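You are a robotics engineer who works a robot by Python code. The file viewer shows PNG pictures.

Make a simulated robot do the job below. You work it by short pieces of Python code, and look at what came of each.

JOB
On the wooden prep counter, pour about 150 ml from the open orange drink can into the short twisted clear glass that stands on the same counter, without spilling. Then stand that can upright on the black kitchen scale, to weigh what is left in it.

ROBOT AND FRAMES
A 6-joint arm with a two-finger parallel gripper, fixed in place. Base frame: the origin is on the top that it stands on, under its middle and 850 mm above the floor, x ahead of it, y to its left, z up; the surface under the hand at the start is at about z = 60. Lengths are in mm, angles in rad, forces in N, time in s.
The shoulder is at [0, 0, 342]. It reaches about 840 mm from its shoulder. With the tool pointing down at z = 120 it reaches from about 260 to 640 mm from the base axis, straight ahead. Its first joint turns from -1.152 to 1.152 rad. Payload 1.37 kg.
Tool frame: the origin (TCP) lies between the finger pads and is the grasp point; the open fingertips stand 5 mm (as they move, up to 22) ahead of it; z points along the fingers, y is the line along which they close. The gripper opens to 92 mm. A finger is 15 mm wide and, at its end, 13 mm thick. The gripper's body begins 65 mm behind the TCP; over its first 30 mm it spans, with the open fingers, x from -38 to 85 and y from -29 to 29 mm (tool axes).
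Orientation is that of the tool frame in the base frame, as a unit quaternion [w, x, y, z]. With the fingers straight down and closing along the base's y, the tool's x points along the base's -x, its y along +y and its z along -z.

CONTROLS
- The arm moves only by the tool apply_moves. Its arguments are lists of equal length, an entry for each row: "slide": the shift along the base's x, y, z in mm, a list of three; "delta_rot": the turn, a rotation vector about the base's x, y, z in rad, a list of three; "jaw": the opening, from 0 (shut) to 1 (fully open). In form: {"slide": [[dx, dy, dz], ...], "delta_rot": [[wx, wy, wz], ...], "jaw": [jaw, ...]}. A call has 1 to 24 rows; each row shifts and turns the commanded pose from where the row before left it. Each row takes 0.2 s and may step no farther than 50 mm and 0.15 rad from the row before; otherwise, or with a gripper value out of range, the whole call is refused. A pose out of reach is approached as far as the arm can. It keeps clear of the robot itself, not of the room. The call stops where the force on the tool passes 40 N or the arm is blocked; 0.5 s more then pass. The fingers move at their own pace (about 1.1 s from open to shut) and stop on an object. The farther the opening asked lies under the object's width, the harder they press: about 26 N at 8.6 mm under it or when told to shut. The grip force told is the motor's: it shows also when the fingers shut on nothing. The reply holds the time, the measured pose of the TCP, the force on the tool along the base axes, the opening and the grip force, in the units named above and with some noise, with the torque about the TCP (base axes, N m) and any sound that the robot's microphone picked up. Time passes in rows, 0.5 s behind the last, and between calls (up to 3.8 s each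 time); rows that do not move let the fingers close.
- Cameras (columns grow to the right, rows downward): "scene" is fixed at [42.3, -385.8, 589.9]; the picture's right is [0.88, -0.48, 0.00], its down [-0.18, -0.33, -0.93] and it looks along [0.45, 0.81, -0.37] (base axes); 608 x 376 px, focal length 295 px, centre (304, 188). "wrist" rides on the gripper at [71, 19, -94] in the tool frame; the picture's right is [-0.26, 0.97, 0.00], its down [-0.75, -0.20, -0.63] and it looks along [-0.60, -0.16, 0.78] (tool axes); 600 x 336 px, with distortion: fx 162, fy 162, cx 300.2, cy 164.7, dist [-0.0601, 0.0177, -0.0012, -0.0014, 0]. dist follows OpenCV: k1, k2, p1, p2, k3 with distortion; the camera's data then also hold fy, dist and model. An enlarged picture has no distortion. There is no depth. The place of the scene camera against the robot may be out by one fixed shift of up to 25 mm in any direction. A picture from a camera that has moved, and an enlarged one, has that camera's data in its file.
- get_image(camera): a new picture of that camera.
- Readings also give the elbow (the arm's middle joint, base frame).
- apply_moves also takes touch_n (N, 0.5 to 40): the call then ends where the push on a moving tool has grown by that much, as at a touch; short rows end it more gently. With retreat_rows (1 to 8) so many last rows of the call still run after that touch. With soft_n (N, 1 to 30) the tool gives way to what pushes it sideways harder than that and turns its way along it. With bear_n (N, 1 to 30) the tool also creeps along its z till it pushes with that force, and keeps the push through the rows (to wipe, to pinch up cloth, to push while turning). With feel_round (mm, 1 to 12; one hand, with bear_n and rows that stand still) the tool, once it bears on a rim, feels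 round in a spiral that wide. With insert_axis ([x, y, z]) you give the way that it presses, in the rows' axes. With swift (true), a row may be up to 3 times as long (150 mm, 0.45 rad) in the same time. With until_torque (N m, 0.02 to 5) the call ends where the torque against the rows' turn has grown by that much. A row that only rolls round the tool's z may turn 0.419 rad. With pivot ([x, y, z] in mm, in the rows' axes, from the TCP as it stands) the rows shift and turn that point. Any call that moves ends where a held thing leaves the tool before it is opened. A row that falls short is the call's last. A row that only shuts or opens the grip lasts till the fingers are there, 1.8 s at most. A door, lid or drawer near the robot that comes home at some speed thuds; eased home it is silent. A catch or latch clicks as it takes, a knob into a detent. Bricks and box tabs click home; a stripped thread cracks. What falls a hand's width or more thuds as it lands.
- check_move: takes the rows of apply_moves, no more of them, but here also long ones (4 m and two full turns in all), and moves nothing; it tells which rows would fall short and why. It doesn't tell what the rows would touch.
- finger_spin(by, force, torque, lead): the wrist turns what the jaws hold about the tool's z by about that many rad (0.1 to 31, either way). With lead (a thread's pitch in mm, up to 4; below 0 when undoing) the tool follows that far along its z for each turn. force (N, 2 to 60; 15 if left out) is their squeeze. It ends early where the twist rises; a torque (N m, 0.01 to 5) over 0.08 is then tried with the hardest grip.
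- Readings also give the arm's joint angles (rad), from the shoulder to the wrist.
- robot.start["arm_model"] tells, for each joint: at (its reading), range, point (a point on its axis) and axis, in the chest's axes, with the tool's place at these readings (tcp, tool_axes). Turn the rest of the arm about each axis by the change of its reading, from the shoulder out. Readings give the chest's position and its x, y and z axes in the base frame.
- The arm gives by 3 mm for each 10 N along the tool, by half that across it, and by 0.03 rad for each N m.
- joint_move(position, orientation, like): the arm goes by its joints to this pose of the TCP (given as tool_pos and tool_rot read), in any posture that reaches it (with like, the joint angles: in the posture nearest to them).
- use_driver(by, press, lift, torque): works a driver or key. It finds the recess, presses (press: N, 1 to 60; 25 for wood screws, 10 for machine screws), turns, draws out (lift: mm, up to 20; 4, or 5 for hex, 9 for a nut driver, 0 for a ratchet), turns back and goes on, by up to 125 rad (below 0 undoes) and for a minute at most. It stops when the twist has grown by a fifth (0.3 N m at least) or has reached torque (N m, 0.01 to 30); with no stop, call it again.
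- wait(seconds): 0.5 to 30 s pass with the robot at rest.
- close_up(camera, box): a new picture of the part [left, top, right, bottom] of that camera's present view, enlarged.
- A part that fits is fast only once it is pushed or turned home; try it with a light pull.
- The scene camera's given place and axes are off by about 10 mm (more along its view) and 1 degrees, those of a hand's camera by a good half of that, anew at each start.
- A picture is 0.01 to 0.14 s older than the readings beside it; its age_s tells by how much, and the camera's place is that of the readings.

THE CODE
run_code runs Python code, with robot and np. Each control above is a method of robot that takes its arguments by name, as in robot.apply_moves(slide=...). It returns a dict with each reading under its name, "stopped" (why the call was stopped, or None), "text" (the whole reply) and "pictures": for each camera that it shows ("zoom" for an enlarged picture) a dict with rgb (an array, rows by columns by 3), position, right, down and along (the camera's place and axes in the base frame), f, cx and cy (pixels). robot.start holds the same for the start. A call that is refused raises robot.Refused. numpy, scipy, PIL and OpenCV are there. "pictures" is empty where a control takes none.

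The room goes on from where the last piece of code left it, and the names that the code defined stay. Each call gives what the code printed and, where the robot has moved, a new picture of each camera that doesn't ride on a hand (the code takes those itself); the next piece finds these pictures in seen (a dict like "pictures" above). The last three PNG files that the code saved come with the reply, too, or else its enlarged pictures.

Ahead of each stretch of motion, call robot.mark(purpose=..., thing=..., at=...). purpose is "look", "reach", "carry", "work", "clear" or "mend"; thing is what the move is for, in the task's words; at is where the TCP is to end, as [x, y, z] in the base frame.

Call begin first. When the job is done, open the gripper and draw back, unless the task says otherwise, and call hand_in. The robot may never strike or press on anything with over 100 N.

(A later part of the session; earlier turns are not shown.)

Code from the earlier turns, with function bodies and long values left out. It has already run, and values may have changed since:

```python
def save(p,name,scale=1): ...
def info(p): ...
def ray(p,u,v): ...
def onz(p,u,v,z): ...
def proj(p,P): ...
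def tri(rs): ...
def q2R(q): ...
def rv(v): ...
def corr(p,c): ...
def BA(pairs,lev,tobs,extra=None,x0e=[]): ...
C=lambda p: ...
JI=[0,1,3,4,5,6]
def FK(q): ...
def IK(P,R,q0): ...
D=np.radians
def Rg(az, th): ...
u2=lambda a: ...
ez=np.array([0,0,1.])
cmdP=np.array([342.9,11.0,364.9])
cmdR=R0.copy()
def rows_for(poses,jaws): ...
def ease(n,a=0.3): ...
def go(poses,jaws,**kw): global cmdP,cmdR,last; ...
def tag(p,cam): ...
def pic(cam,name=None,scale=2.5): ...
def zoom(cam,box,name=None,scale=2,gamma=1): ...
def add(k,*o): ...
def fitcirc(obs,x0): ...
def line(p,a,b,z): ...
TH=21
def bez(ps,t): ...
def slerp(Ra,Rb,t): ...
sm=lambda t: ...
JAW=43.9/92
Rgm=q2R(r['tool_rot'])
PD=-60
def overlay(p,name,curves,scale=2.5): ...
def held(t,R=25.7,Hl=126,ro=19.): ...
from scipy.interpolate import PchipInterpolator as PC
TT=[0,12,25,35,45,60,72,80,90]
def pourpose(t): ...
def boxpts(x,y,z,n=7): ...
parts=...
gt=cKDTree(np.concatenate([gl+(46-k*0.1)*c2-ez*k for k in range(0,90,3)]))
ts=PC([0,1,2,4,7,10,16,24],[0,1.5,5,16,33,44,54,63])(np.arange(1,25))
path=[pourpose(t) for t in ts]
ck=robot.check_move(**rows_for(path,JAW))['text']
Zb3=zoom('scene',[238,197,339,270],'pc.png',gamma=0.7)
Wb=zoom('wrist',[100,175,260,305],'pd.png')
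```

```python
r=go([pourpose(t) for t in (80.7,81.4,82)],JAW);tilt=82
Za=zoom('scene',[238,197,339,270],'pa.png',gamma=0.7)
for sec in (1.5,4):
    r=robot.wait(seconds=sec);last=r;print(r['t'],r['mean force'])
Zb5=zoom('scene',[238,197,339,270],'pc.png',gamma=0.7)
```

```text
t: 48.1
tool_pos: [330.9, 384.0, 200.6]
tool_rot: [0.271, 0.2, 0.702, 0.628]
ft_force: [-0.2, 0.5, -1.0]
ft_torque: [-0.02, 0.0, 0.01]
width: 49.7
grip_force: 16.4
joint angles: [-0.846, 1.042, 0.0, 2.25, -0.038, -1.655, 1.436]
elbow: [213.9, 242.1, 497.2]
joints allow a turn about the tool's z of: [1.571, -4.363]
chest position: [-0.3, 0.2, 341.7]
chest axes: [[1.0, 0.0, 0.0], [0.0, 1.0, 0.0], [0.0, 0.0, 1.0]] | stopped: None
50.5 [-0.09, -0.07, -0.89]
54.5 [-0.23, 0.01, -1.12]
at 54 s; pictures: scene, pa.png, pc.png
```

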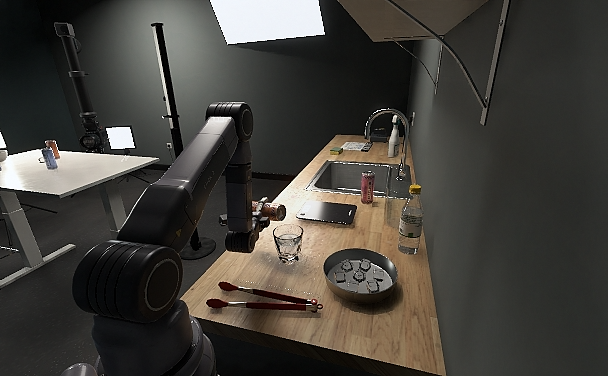

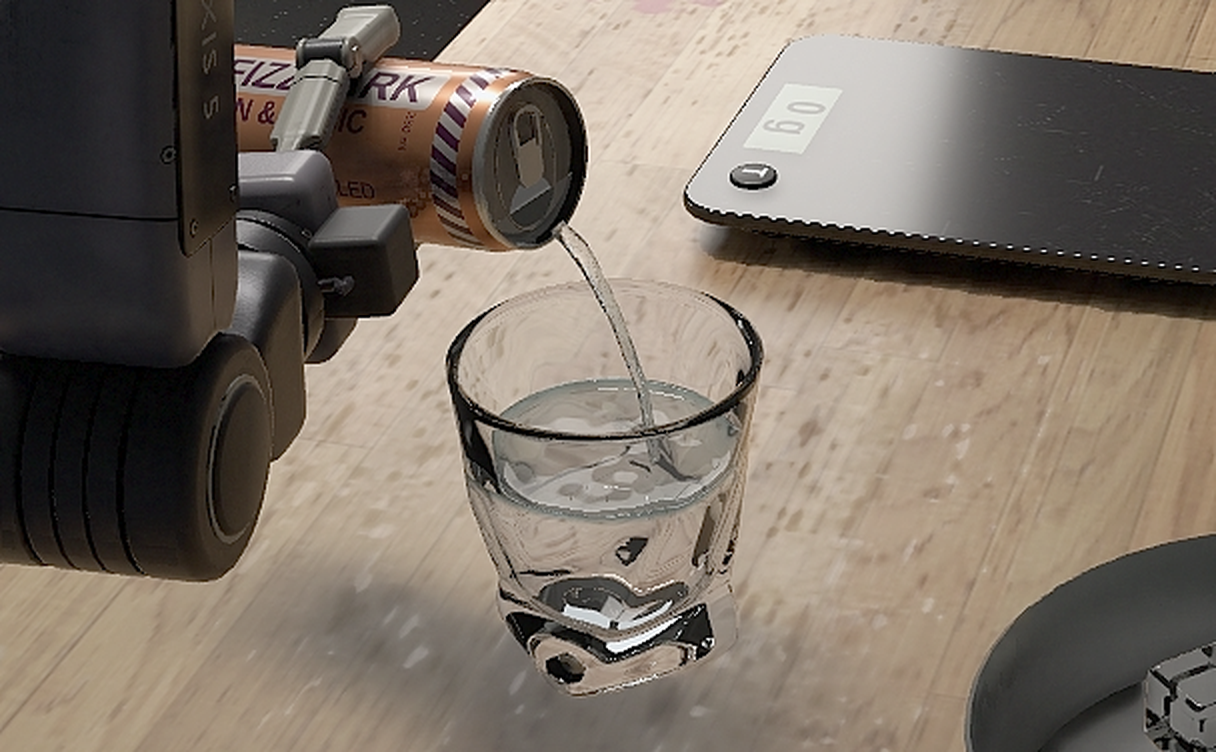

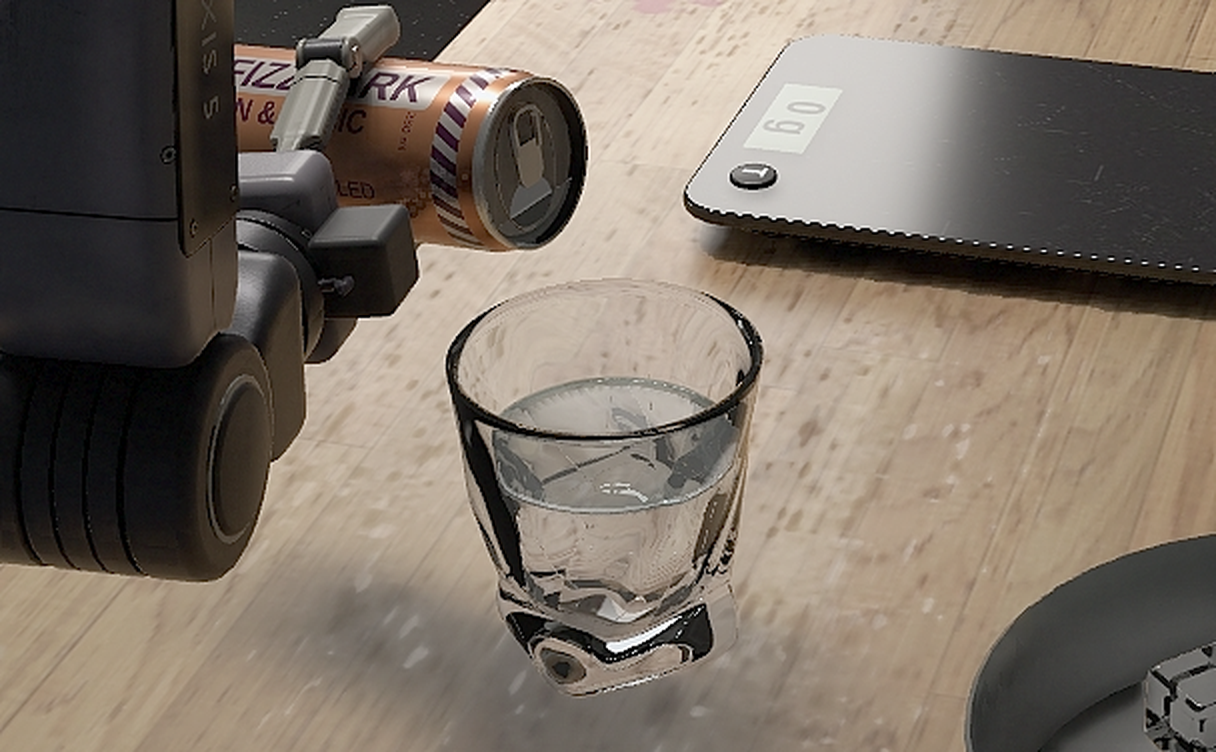

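```python
SP=np.array([626,488,151.2]);SA=np.degrees(np.arctan2(SP[1],SP[0]))
n=24;tl=np.r_[82*(1-ease(14,0.35)),np.zeros(10)]
sc=np.r_[np.zeros(6),ease(18,0.45)]
Pa=pourpose(82)[0];Pu=Pa+ez*48
path=[];q=np.array(last['joint angles'])[JI]
for i in range(n):
    az=PD+89+(SA-PD-89)*sm(sc[i]/0.7)
    R=rv(np.cross(ez,u2(az-89))*D(tl[i]))@Rg(az,TH)
    P=bez([Pu,Pu+u2(18)*130+ez*10,SP-u2(SA)*25+ez*95,SP+ez*9],sc[i])-ez*48*(1-sm((i+1-1)/11))
    path.append((P,R));q,e=IK(P,R,q)
    print(i,round(tl[i]),P.round(),q,{k:round(float(gt.query(P+v@R.T)[0].min())) for k,v in parts.items()})
rw=rows_for(path,JAW);print(np.linalg.norm(rw['slide'],axis=1),np.linalg.norm(rw['delta_rot'],axis=1))
print(robot.check_move(**rw)['text'])
```

```text
0 81 [330. 383. 200.] [-0.845  1.039  2.254 -0.038 -1.648  1.42 ] {'finger': 20, 'hub': 15, 'link': 19, 'body': 21, 'cam': 111, 'wrist': 62, 'can': 27}
1 77 [330. 383. 201.] [-0.848  1.022  2.26  -0.03  -1.615  1.362] {'finger': 20, 'hub': 15, 'link': 20, 'body': 27, 'cam': 111, 'wrist': 64, 'can': 30}
2 71 [330. 383. 204.] [-0.855  0.991  2.271 -0.013 -1.562  1.272] {'finger': 22, 'hub': 17, 'link': 23, 'body': 34, 'cam': 111, 'wrist': 70, 'can': 35}
3 64 [330. 383. 209.] [-0.865  0.952  2.281  0.015 -1.492  1.157] {'finger': 27, 'hub': 22, 'link': 29, 'body': 44, 'cam': 111, 'wrist': 80, 'can': 41}
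4 57 [330. 383. 214.] [-0.88   0.908  2.289  0.054 -1.415  1.028] {'finger': 32, 'hub': 28, 'link': 36, 'body': 53, 'cam': 111, 'wrist': 90, 'can': 46}
5 49 [330. 383. 221.] [-0.898  0.865  2.294  0.103 -1.337  0.892] {'finger': 36, 'hub': 34, 'link': 42, 'body': 61, 'cam': 111, 'wrist': 100, 'can': 50}
6 41 [333. 384. 227.] [-0.913  0.825  2.285  0.157 -1.254  0.747] {'finger': 41, 'hub': 42, 'link': 51, 'body': 65, 'cam': 110, 'wrist': 106, 'can': 50}
7 33 [342. 387. 234.] [-0.919  0.792  2.253  0.208 -1.162  0.592] {'finger': 50, 'hub': 53, 'link': 61, 'body': 64, 'cam': 104, 'wrist': 104, 'can': 48}
8 25 [356. 392. 241.] [-0.914  0.771  2.199  0.258 -1.068  0.424] {'finger': 60, 'hub': 65, 'link': 72, 'body': 65, 'cam': 94, 'wrist': 99, 'can': 43}
9 18 [376. 398. 246.] [-0.901  0.766  2.125  0.302 -0.976  0.249] {'finger': 73, 'hub': 75, 'link': 82, 'body': 70, 'cam': 77, 'wrist': 94, 'can': 39}
10 11 [400. 406. 250.] [-0.879  0.779  2.033  0.332 -0.892  0.083] {'finger': 87, 'hub': 85, 'link': 91, 'body': 79, 'cam': 56, 'wrist': 92, 'can': 43}
11 5 [428. 415. 250.] [-0.848  0.81   1.927  0.338 -0.816 -0.049] {'finger': 101, 'hub': 98, 'link': 100, 'body': 82, 'cam': 42, 'wrist': 95, 'can': 55}
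12 1 [458. 425. 249.] [-0.812  0.854  1.809  0.313 -0.741 -0.129] {'finger': 116, 'hub': 112, 'link': 111, 'body': 83, 'cam': 36, 'wrist': 97, 'can': 75}
13 0 [488. 435. 245.] [-0.774  0.907  1.683  0.255 -0.664 -0.142] {'finger': 135, 'hub': 129, 'link': 121, 'body': 90, 'cam': 36, 'wrist': 93, 'can': 100}
14 0 [517. 445. 240.] [-0.739  0.966  1.551  0.183 -0.586 -0.114] {'finger': 155, 'hub': 148, 'link': 133, 'body': 96, 'cam': 40, 'wrist': 89, 'can': 126}
15 0 [544. 454. 233.] [-0.712  1.033  1.413  0.117 -0.511 -0.08 ] {'finger': 175, 'hub': 167, 'link': 148, 'body': 99, 'cam': 42, 'wrist': 90, 'can': 152}
16 0 [567. 463. 224.] [-0.692  1.106  1.271  0.067 -0.44  -0.05 ] {'finger': 194, 'hub': 186, 'link': 162, 'body': 104, 'cam': 54, 'wrist': 89, 'can': 176}
17 0 [587. 470. 213.] [-0.679  1.18   1.133  0.043 -0.376 -0.034] {'finger': 211, 'hub': 202, 'link': 176, 'body': 111, 'cam': 69, 'wrist': 86, 'can': 196}
18 0 [602. 476. 201.] [-0.671  1.251  1.007  0.026 -0.321 -0.022] {'finger': 224, 'hub': 214, 'link': 186, 'body': 117, 'cam': 83, 'wrist': 81, 'can': 212}
19 0 [613. 481. 188.] [-0.666  1.316  0.897  0.013 -0.277 -0.011] {'finger': 233, 'hub': 223, 'link': 193, 'body': 122, 'cam': 95, 'wrist': 73, 'can': 223}
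20 0 [620. 484. 177.] [-0.663  1.371  0.81   0.005 -0.244 -0.004] {'finger': 239, 'hub': 229, 'link': 198, 'body': 126, 'cam': 103, 'wrist': 66, 'can': 231}
21 0 [624. 486. 168.] [-0.662  1.411  0.748  0.001 -0.222 -0.001] {'finger': 242, 'hub': 233, 'link': 201, 'body': 128, 'cam': 109, 'wrist': 59, 'can': 235}
22 0 [626. 488. 162.] [-0.662  1.436  0.711 -0.    -0.21   0.   ] {'finger': 244, 'hub': 234, 'link': 202, 'body': 129, 'cam': 111, 'wrist': 54, 'can': 237}
23 0 [626. 488. 160.] [-0.662  1.445  0.698 -0.001 -0.206  0.   ] {'finger': 245, 'hub': 235, 'link': 203, 'body': 129, 'cam': 112, 'wrist': 52, 'can': 238}
[ 0.     1.118  3.065  4.58   5.662  6.311  7.447 11.617 16.632 21.541 25.882 29.295 31.446 31.91  30.785 29.069 26.913 23.88  20.414 16.928 13.531 10.051
  6.266  2.138] [0.022 0.063 0.098 0.123 0.136 0.137 0.137 0.137 0.137 0.136 0.124 0.1   0.068 0.035 0.025 0.019 0.011 0.001 0.    0.    0.    0.    0.    0.   ]
every row is in reach
at 54 s; pictures: scene
```

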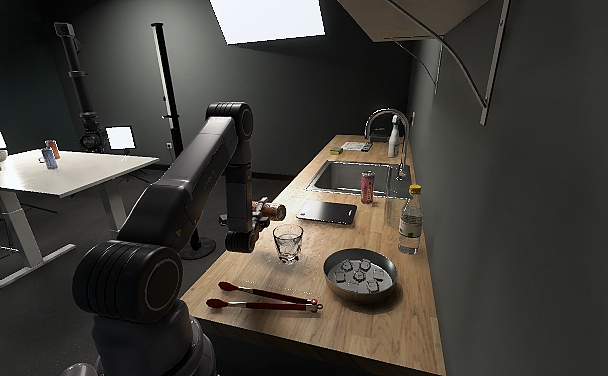

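```python
robot.mark(purpose='carry',thing='orange can onto the black kitchen scale',at=SP.tolist())
r=go(path,JAW)
W6=pic('wrist','w6.png')
Z6=zoom('scene',[268,170,369,240],'z6.png',gamma=0.7)
Rm=q2R(r['tool_rot']);print('can axis',Rm@Rgm.T@ez)
```

```text
t: 59.6
tool_pos: [626.6, 488.6, 160.3]
tool_rot: [0.534, -0.269, 0.78, 0.185]
ft_force: [0.3, 0.5, -0.3]
ft_torque: [0.0, 0.01, 0.05]
width: 49.7
grip_force: 16.2
joint angles: [-0.661, 1.443, 0.0, 0.698, -0.012, -0.202, 0.012]
elbow: [285.2, 217.4, 357.2]
joints allow a turn about the tool's z of: [2.967, -2.967]
chest position: [-0.3, 0.2, 341.7]
chest axes: [[1.0, 0.0, 0.0], [0.0, 1.0, 0.0], [0.0, 0.0, 1.0]] | stopped: None
can axis [-0.001 -0.001  1.   ]
at 60 s; pictures: scene, w6.png, z6.png
```

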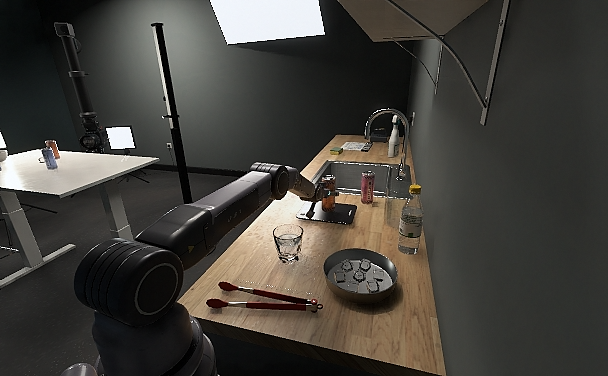

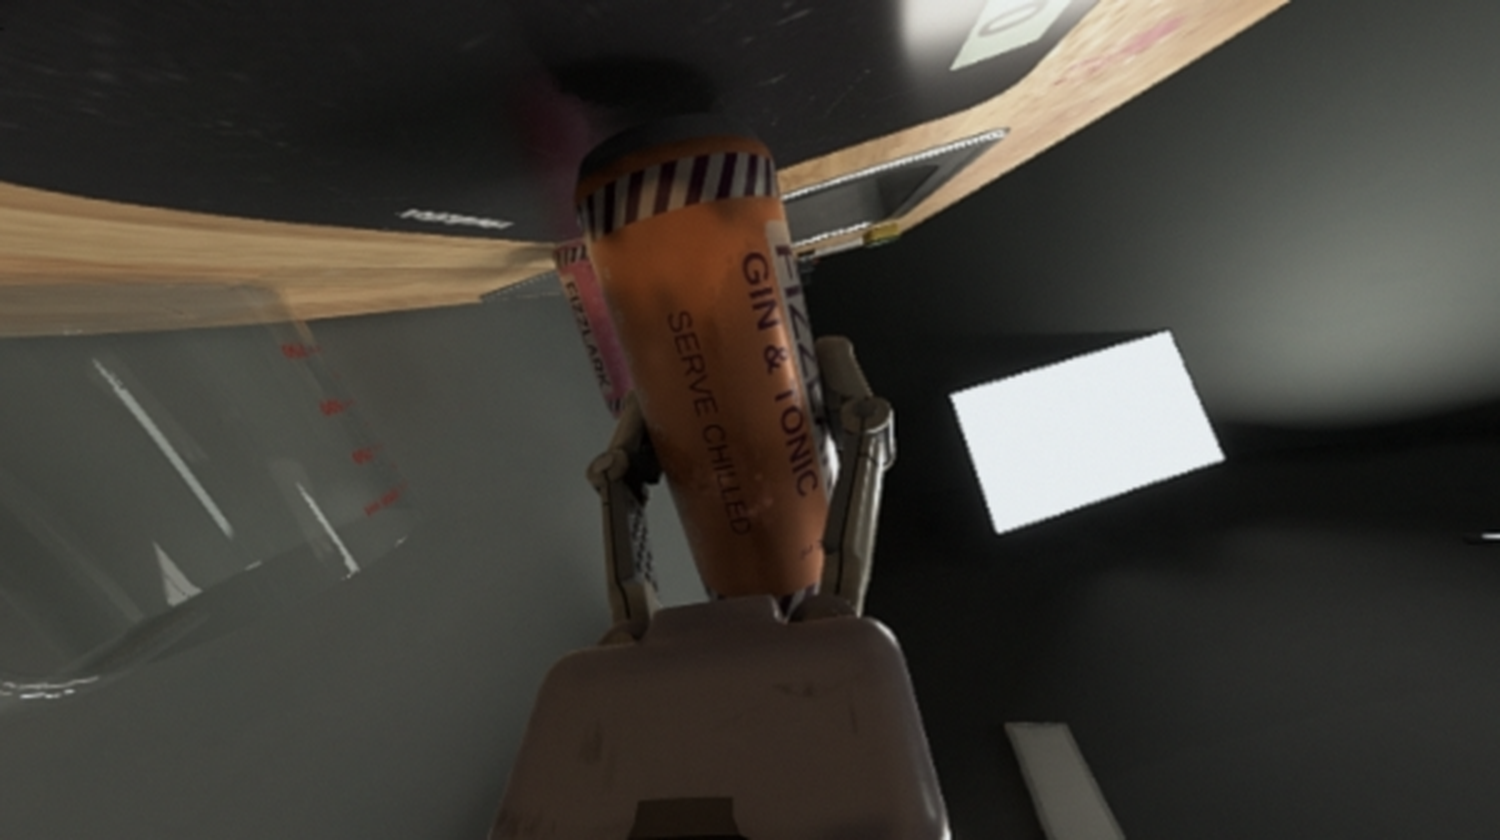

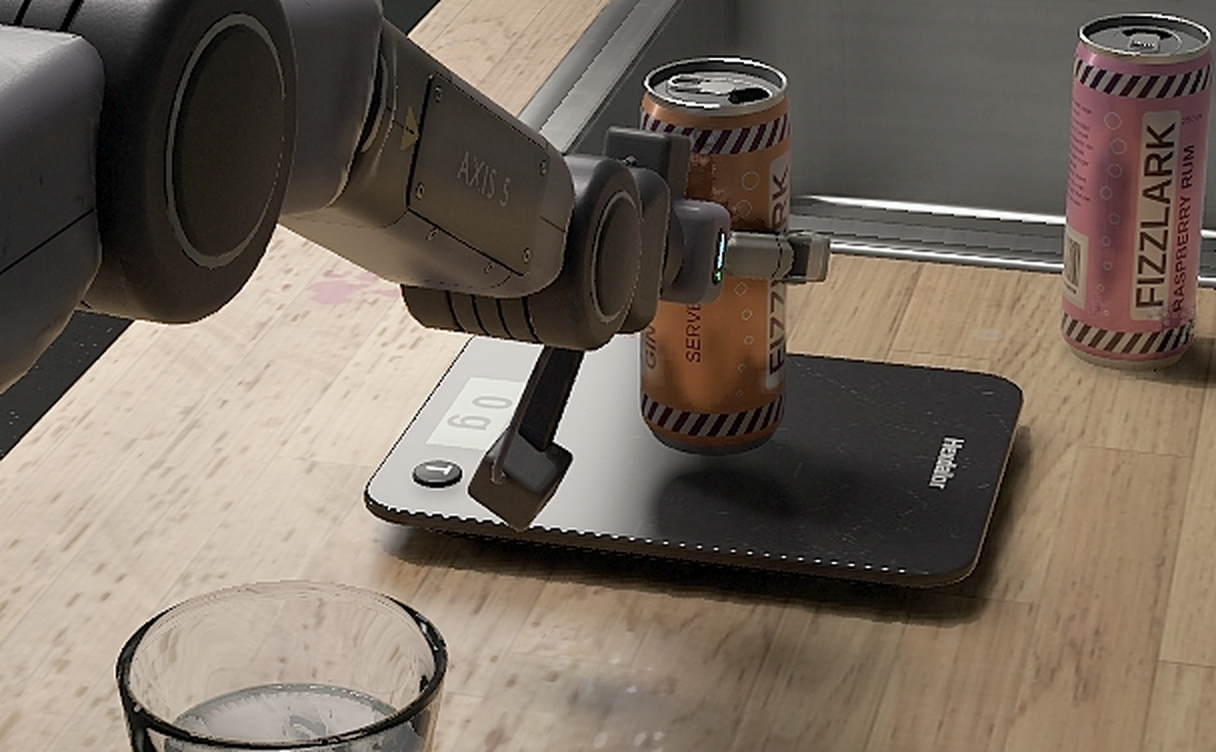

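```python
st=np.cumsum([2,2.5,2,1.2,1,.8,.8,.8,.8,.8,.8])
Pk,Rk=cmdP.copy(),cmdR.copy()
r=go([(Pk-ez*k,Rk) for k in st],JAW,touch_n=2.0)
Z7=zoom('scene',[268,170,369,240],'z7.png',gamma=0.8)
W7=pic('wrist','w7.png')
```

```text
t: 62.3
tool_pos: [626.6, 489.7, 149.8]
tool_rot: [0.535, -0.268, 0.78, 0.184]
ft_force: [0.8, 0.6, 1.1]
ft_torque: [0.02, 0.02, -0.03]
width: 49.7
grip_force: 16.5
joint angles: [-0.663, 1.478, 0.0, 0.658, -0.007, -0.197, 0.007]
elbow: [282.7, 223.1, 342.5]
joints allow a turn about the tool's z of: [2.967, -2.967]
chest position: [-0.3, 0.2, 341.7]
chest axes: [[1.0, 0.0, 0.0], [0.0, 1.0, 0.0], [0.0, 0.0, 1.0]]
stopped in row 11: the force on the tool changed by as much as was asked; the commanded pose now lies on the row's line, as far along as the tool got | stopped: stopped in row 11: the force on the tool changed by as much as was asked; the commanded pose now lies on the row's line, as far along as the tool got
at 62 s; pictures: scene, z7.png, w7.png
```

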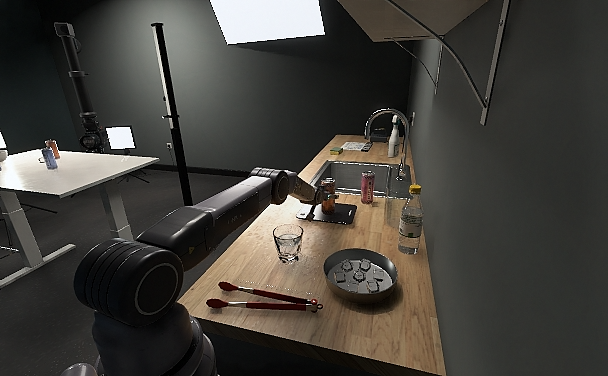

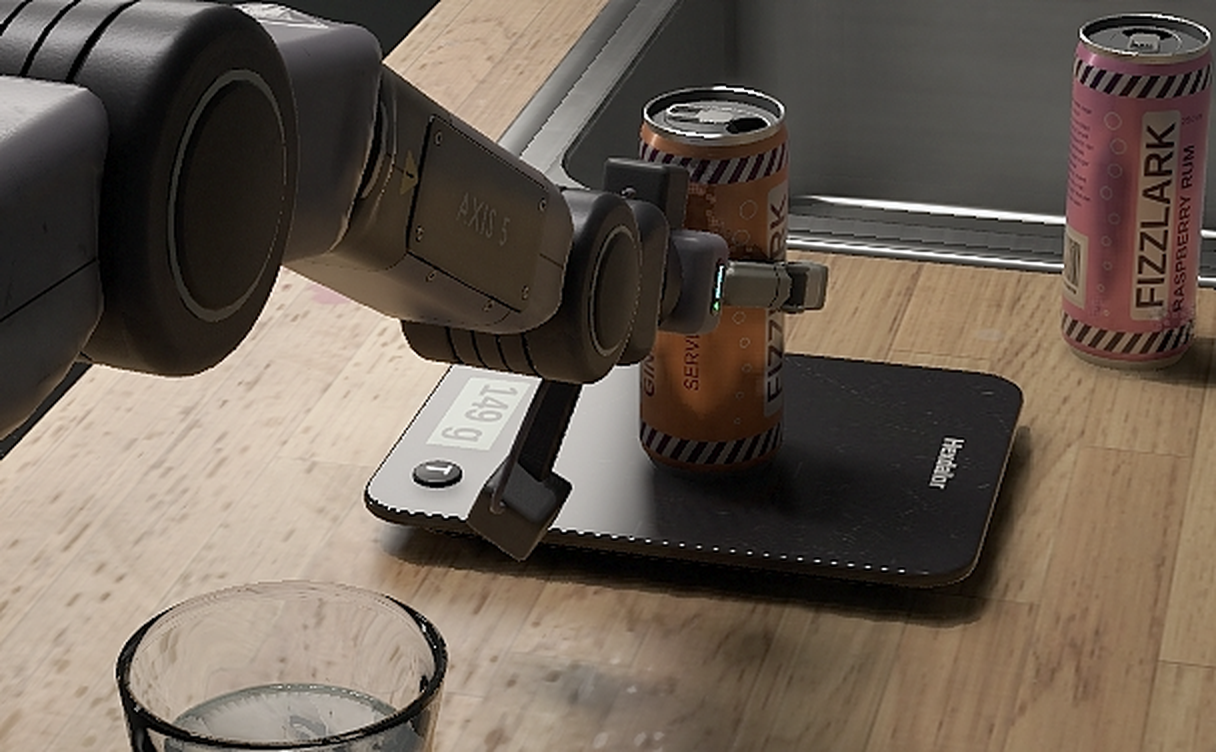

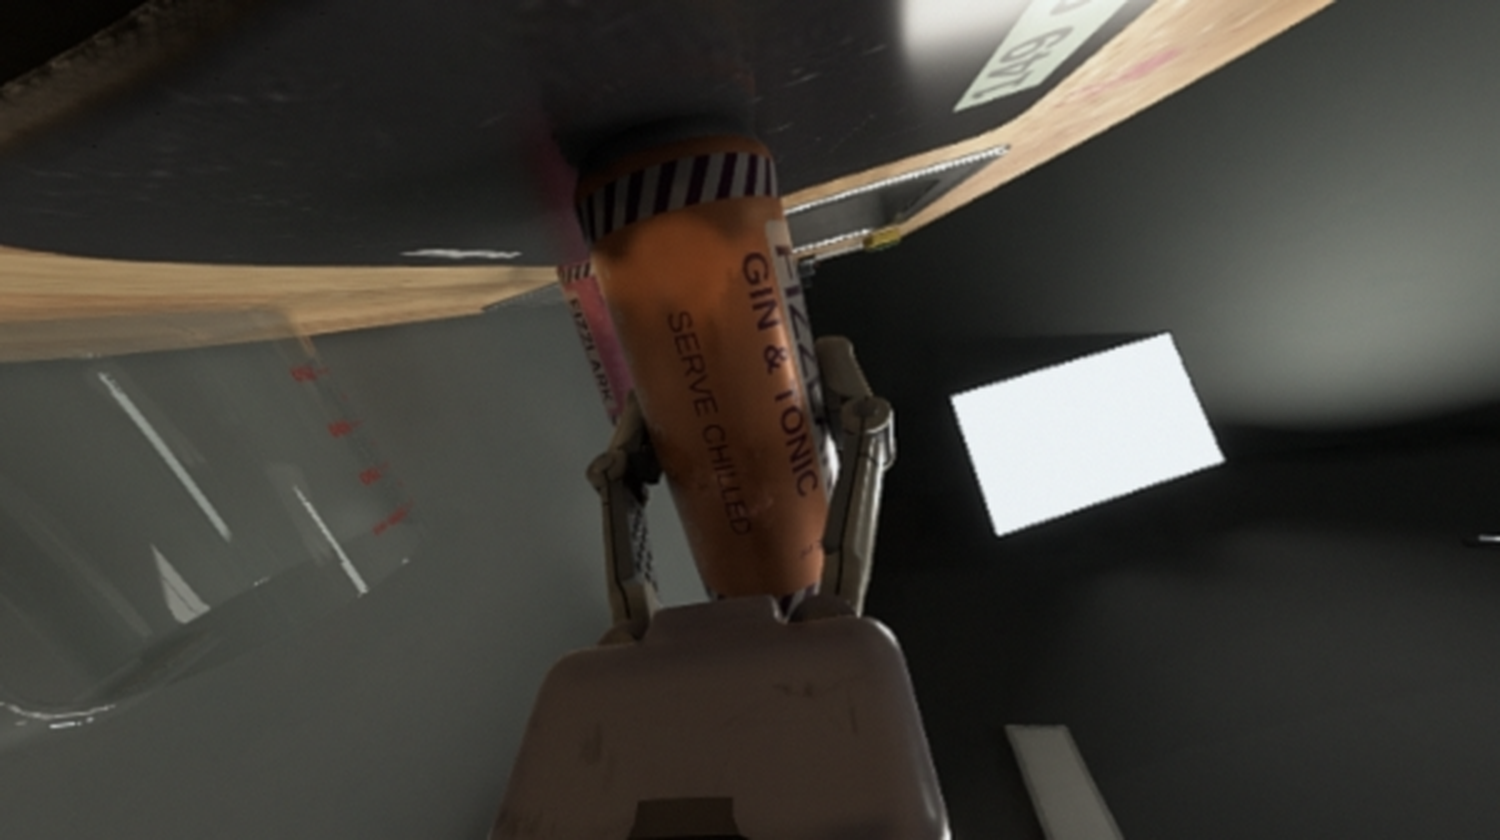

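```python
Pk,Rk=cmdP.copy(),cmdR.copy();ur=u2(np.degrees(np.arctan2(Pk[1],Pk[0])))
E=Pk-ur*110+ez*115
path=[(Pk,Rk)]+[(bez([Pk,Pk-ur*55+ez*35,E],t),Rk) for t in ease(9,0.45)]
print([min(round(float(gt.query(P+v@R.T)[0].min())) for v in parts.values()) for P,R in path])
ck=robot.check_move(**rows_for(path,1.0))['text'];print(ck);assert 'every row' in ck
robot.mark(purpose='clear',thing='orange can on the black kitchen scale',at=E.tolist())
r=go(path,1.0)
W8=pic('wrist','w8.png')
Z8=zoom('scene',[268,170,369,240],'z8.png',gamma=0.8)
Z9=zoom('scene',[215,195,375,300],'z9.png',gamma=0.8)
```

```text
[44, 44, 48, 53, 62, 47, 41, 50, 60, 63]
every row is in reach
t: 65.6
tool_pos: [538.7, 420.6, 263.7]
tool_rot: [0.534, -0.269, 0.78, 0.185]
ft_force: [0.2, -0.5, 0.5]
ft_torque: [-0.01, -0.01, 0.03]
width: 92.3
grip_force: 0.1
joint angles: [-0.66, 0.922, 0.0, 1.545, -0.007, -0.525, 0.005]
elbow: [241.1, 187.0, 535.1]
joints allow a turn about the tool's z of: [2.967, -2.967]
chest position: [-0.3, 0.2, 341.7]
chest axes: [[1.0, 0.0, 0.0], [0.0, 1.0, 0.0], [0.0, 0.0, 1.0]] | stopped: None
at 66 s; pictures: scene, w8.png, z8.png, z9.png
```

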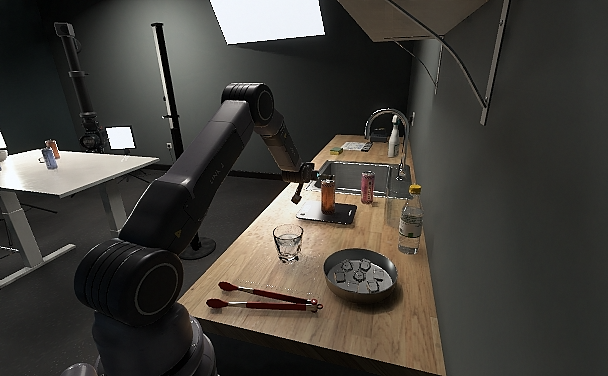

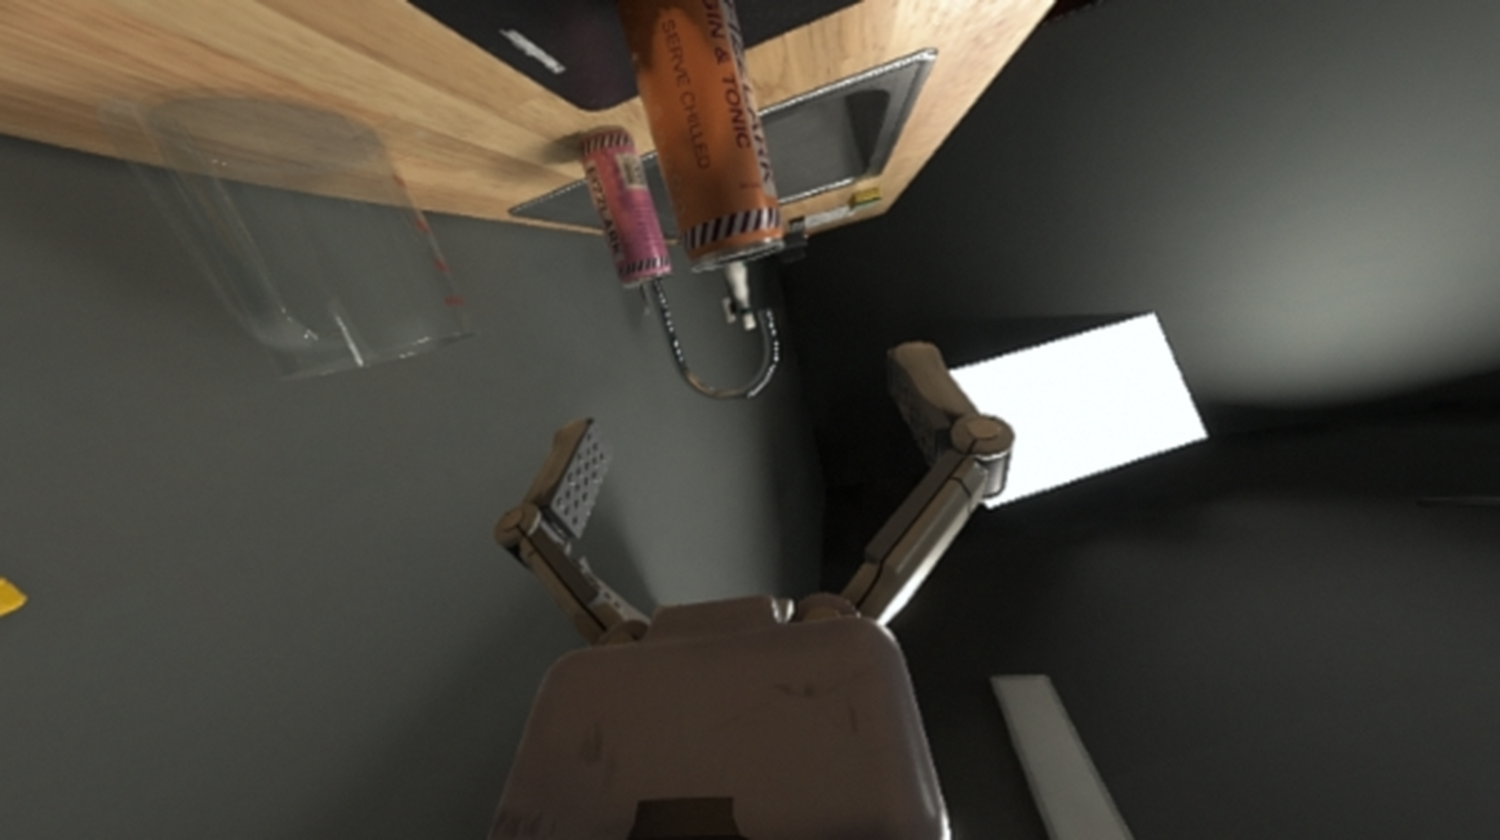

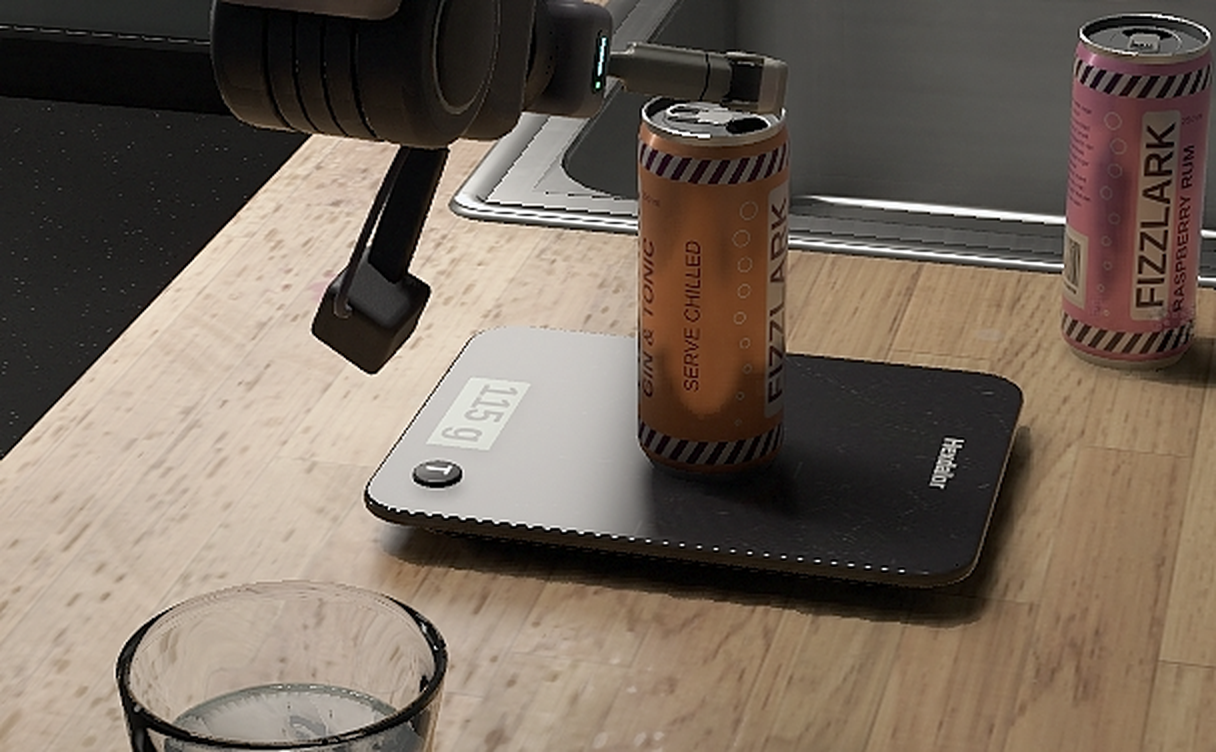

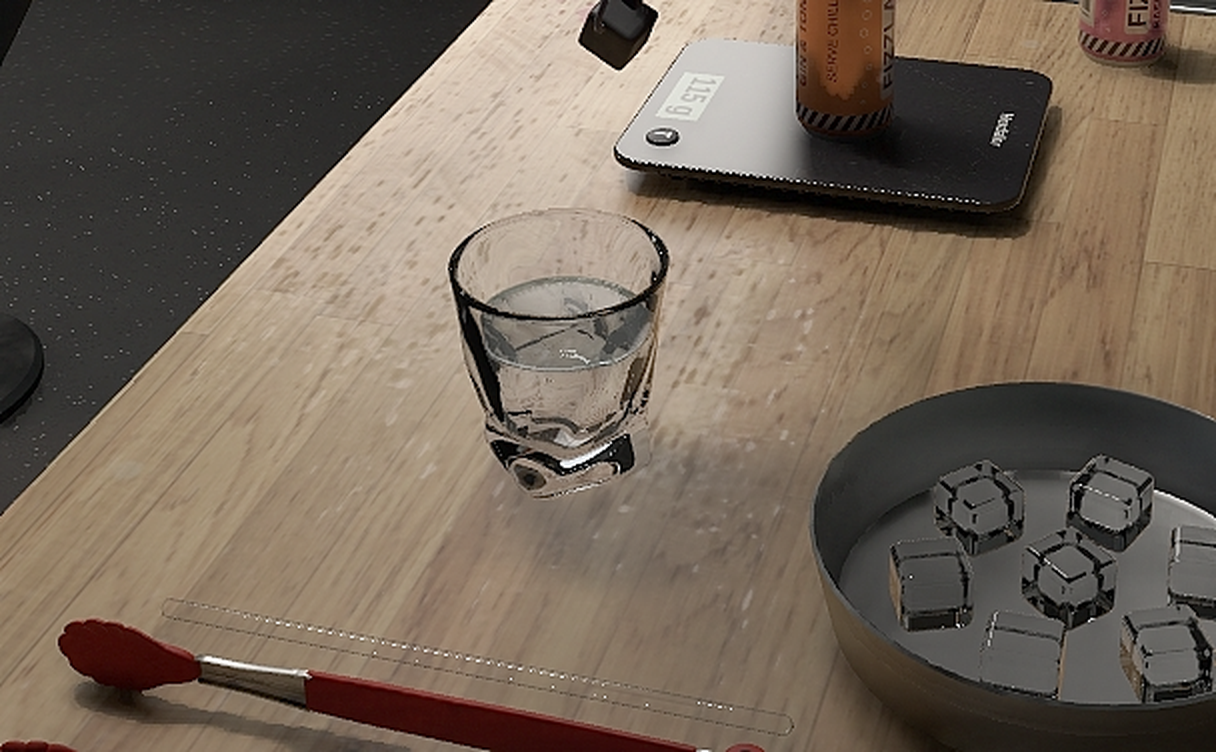

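Request:
hand_in()

```text
Handed in.
```

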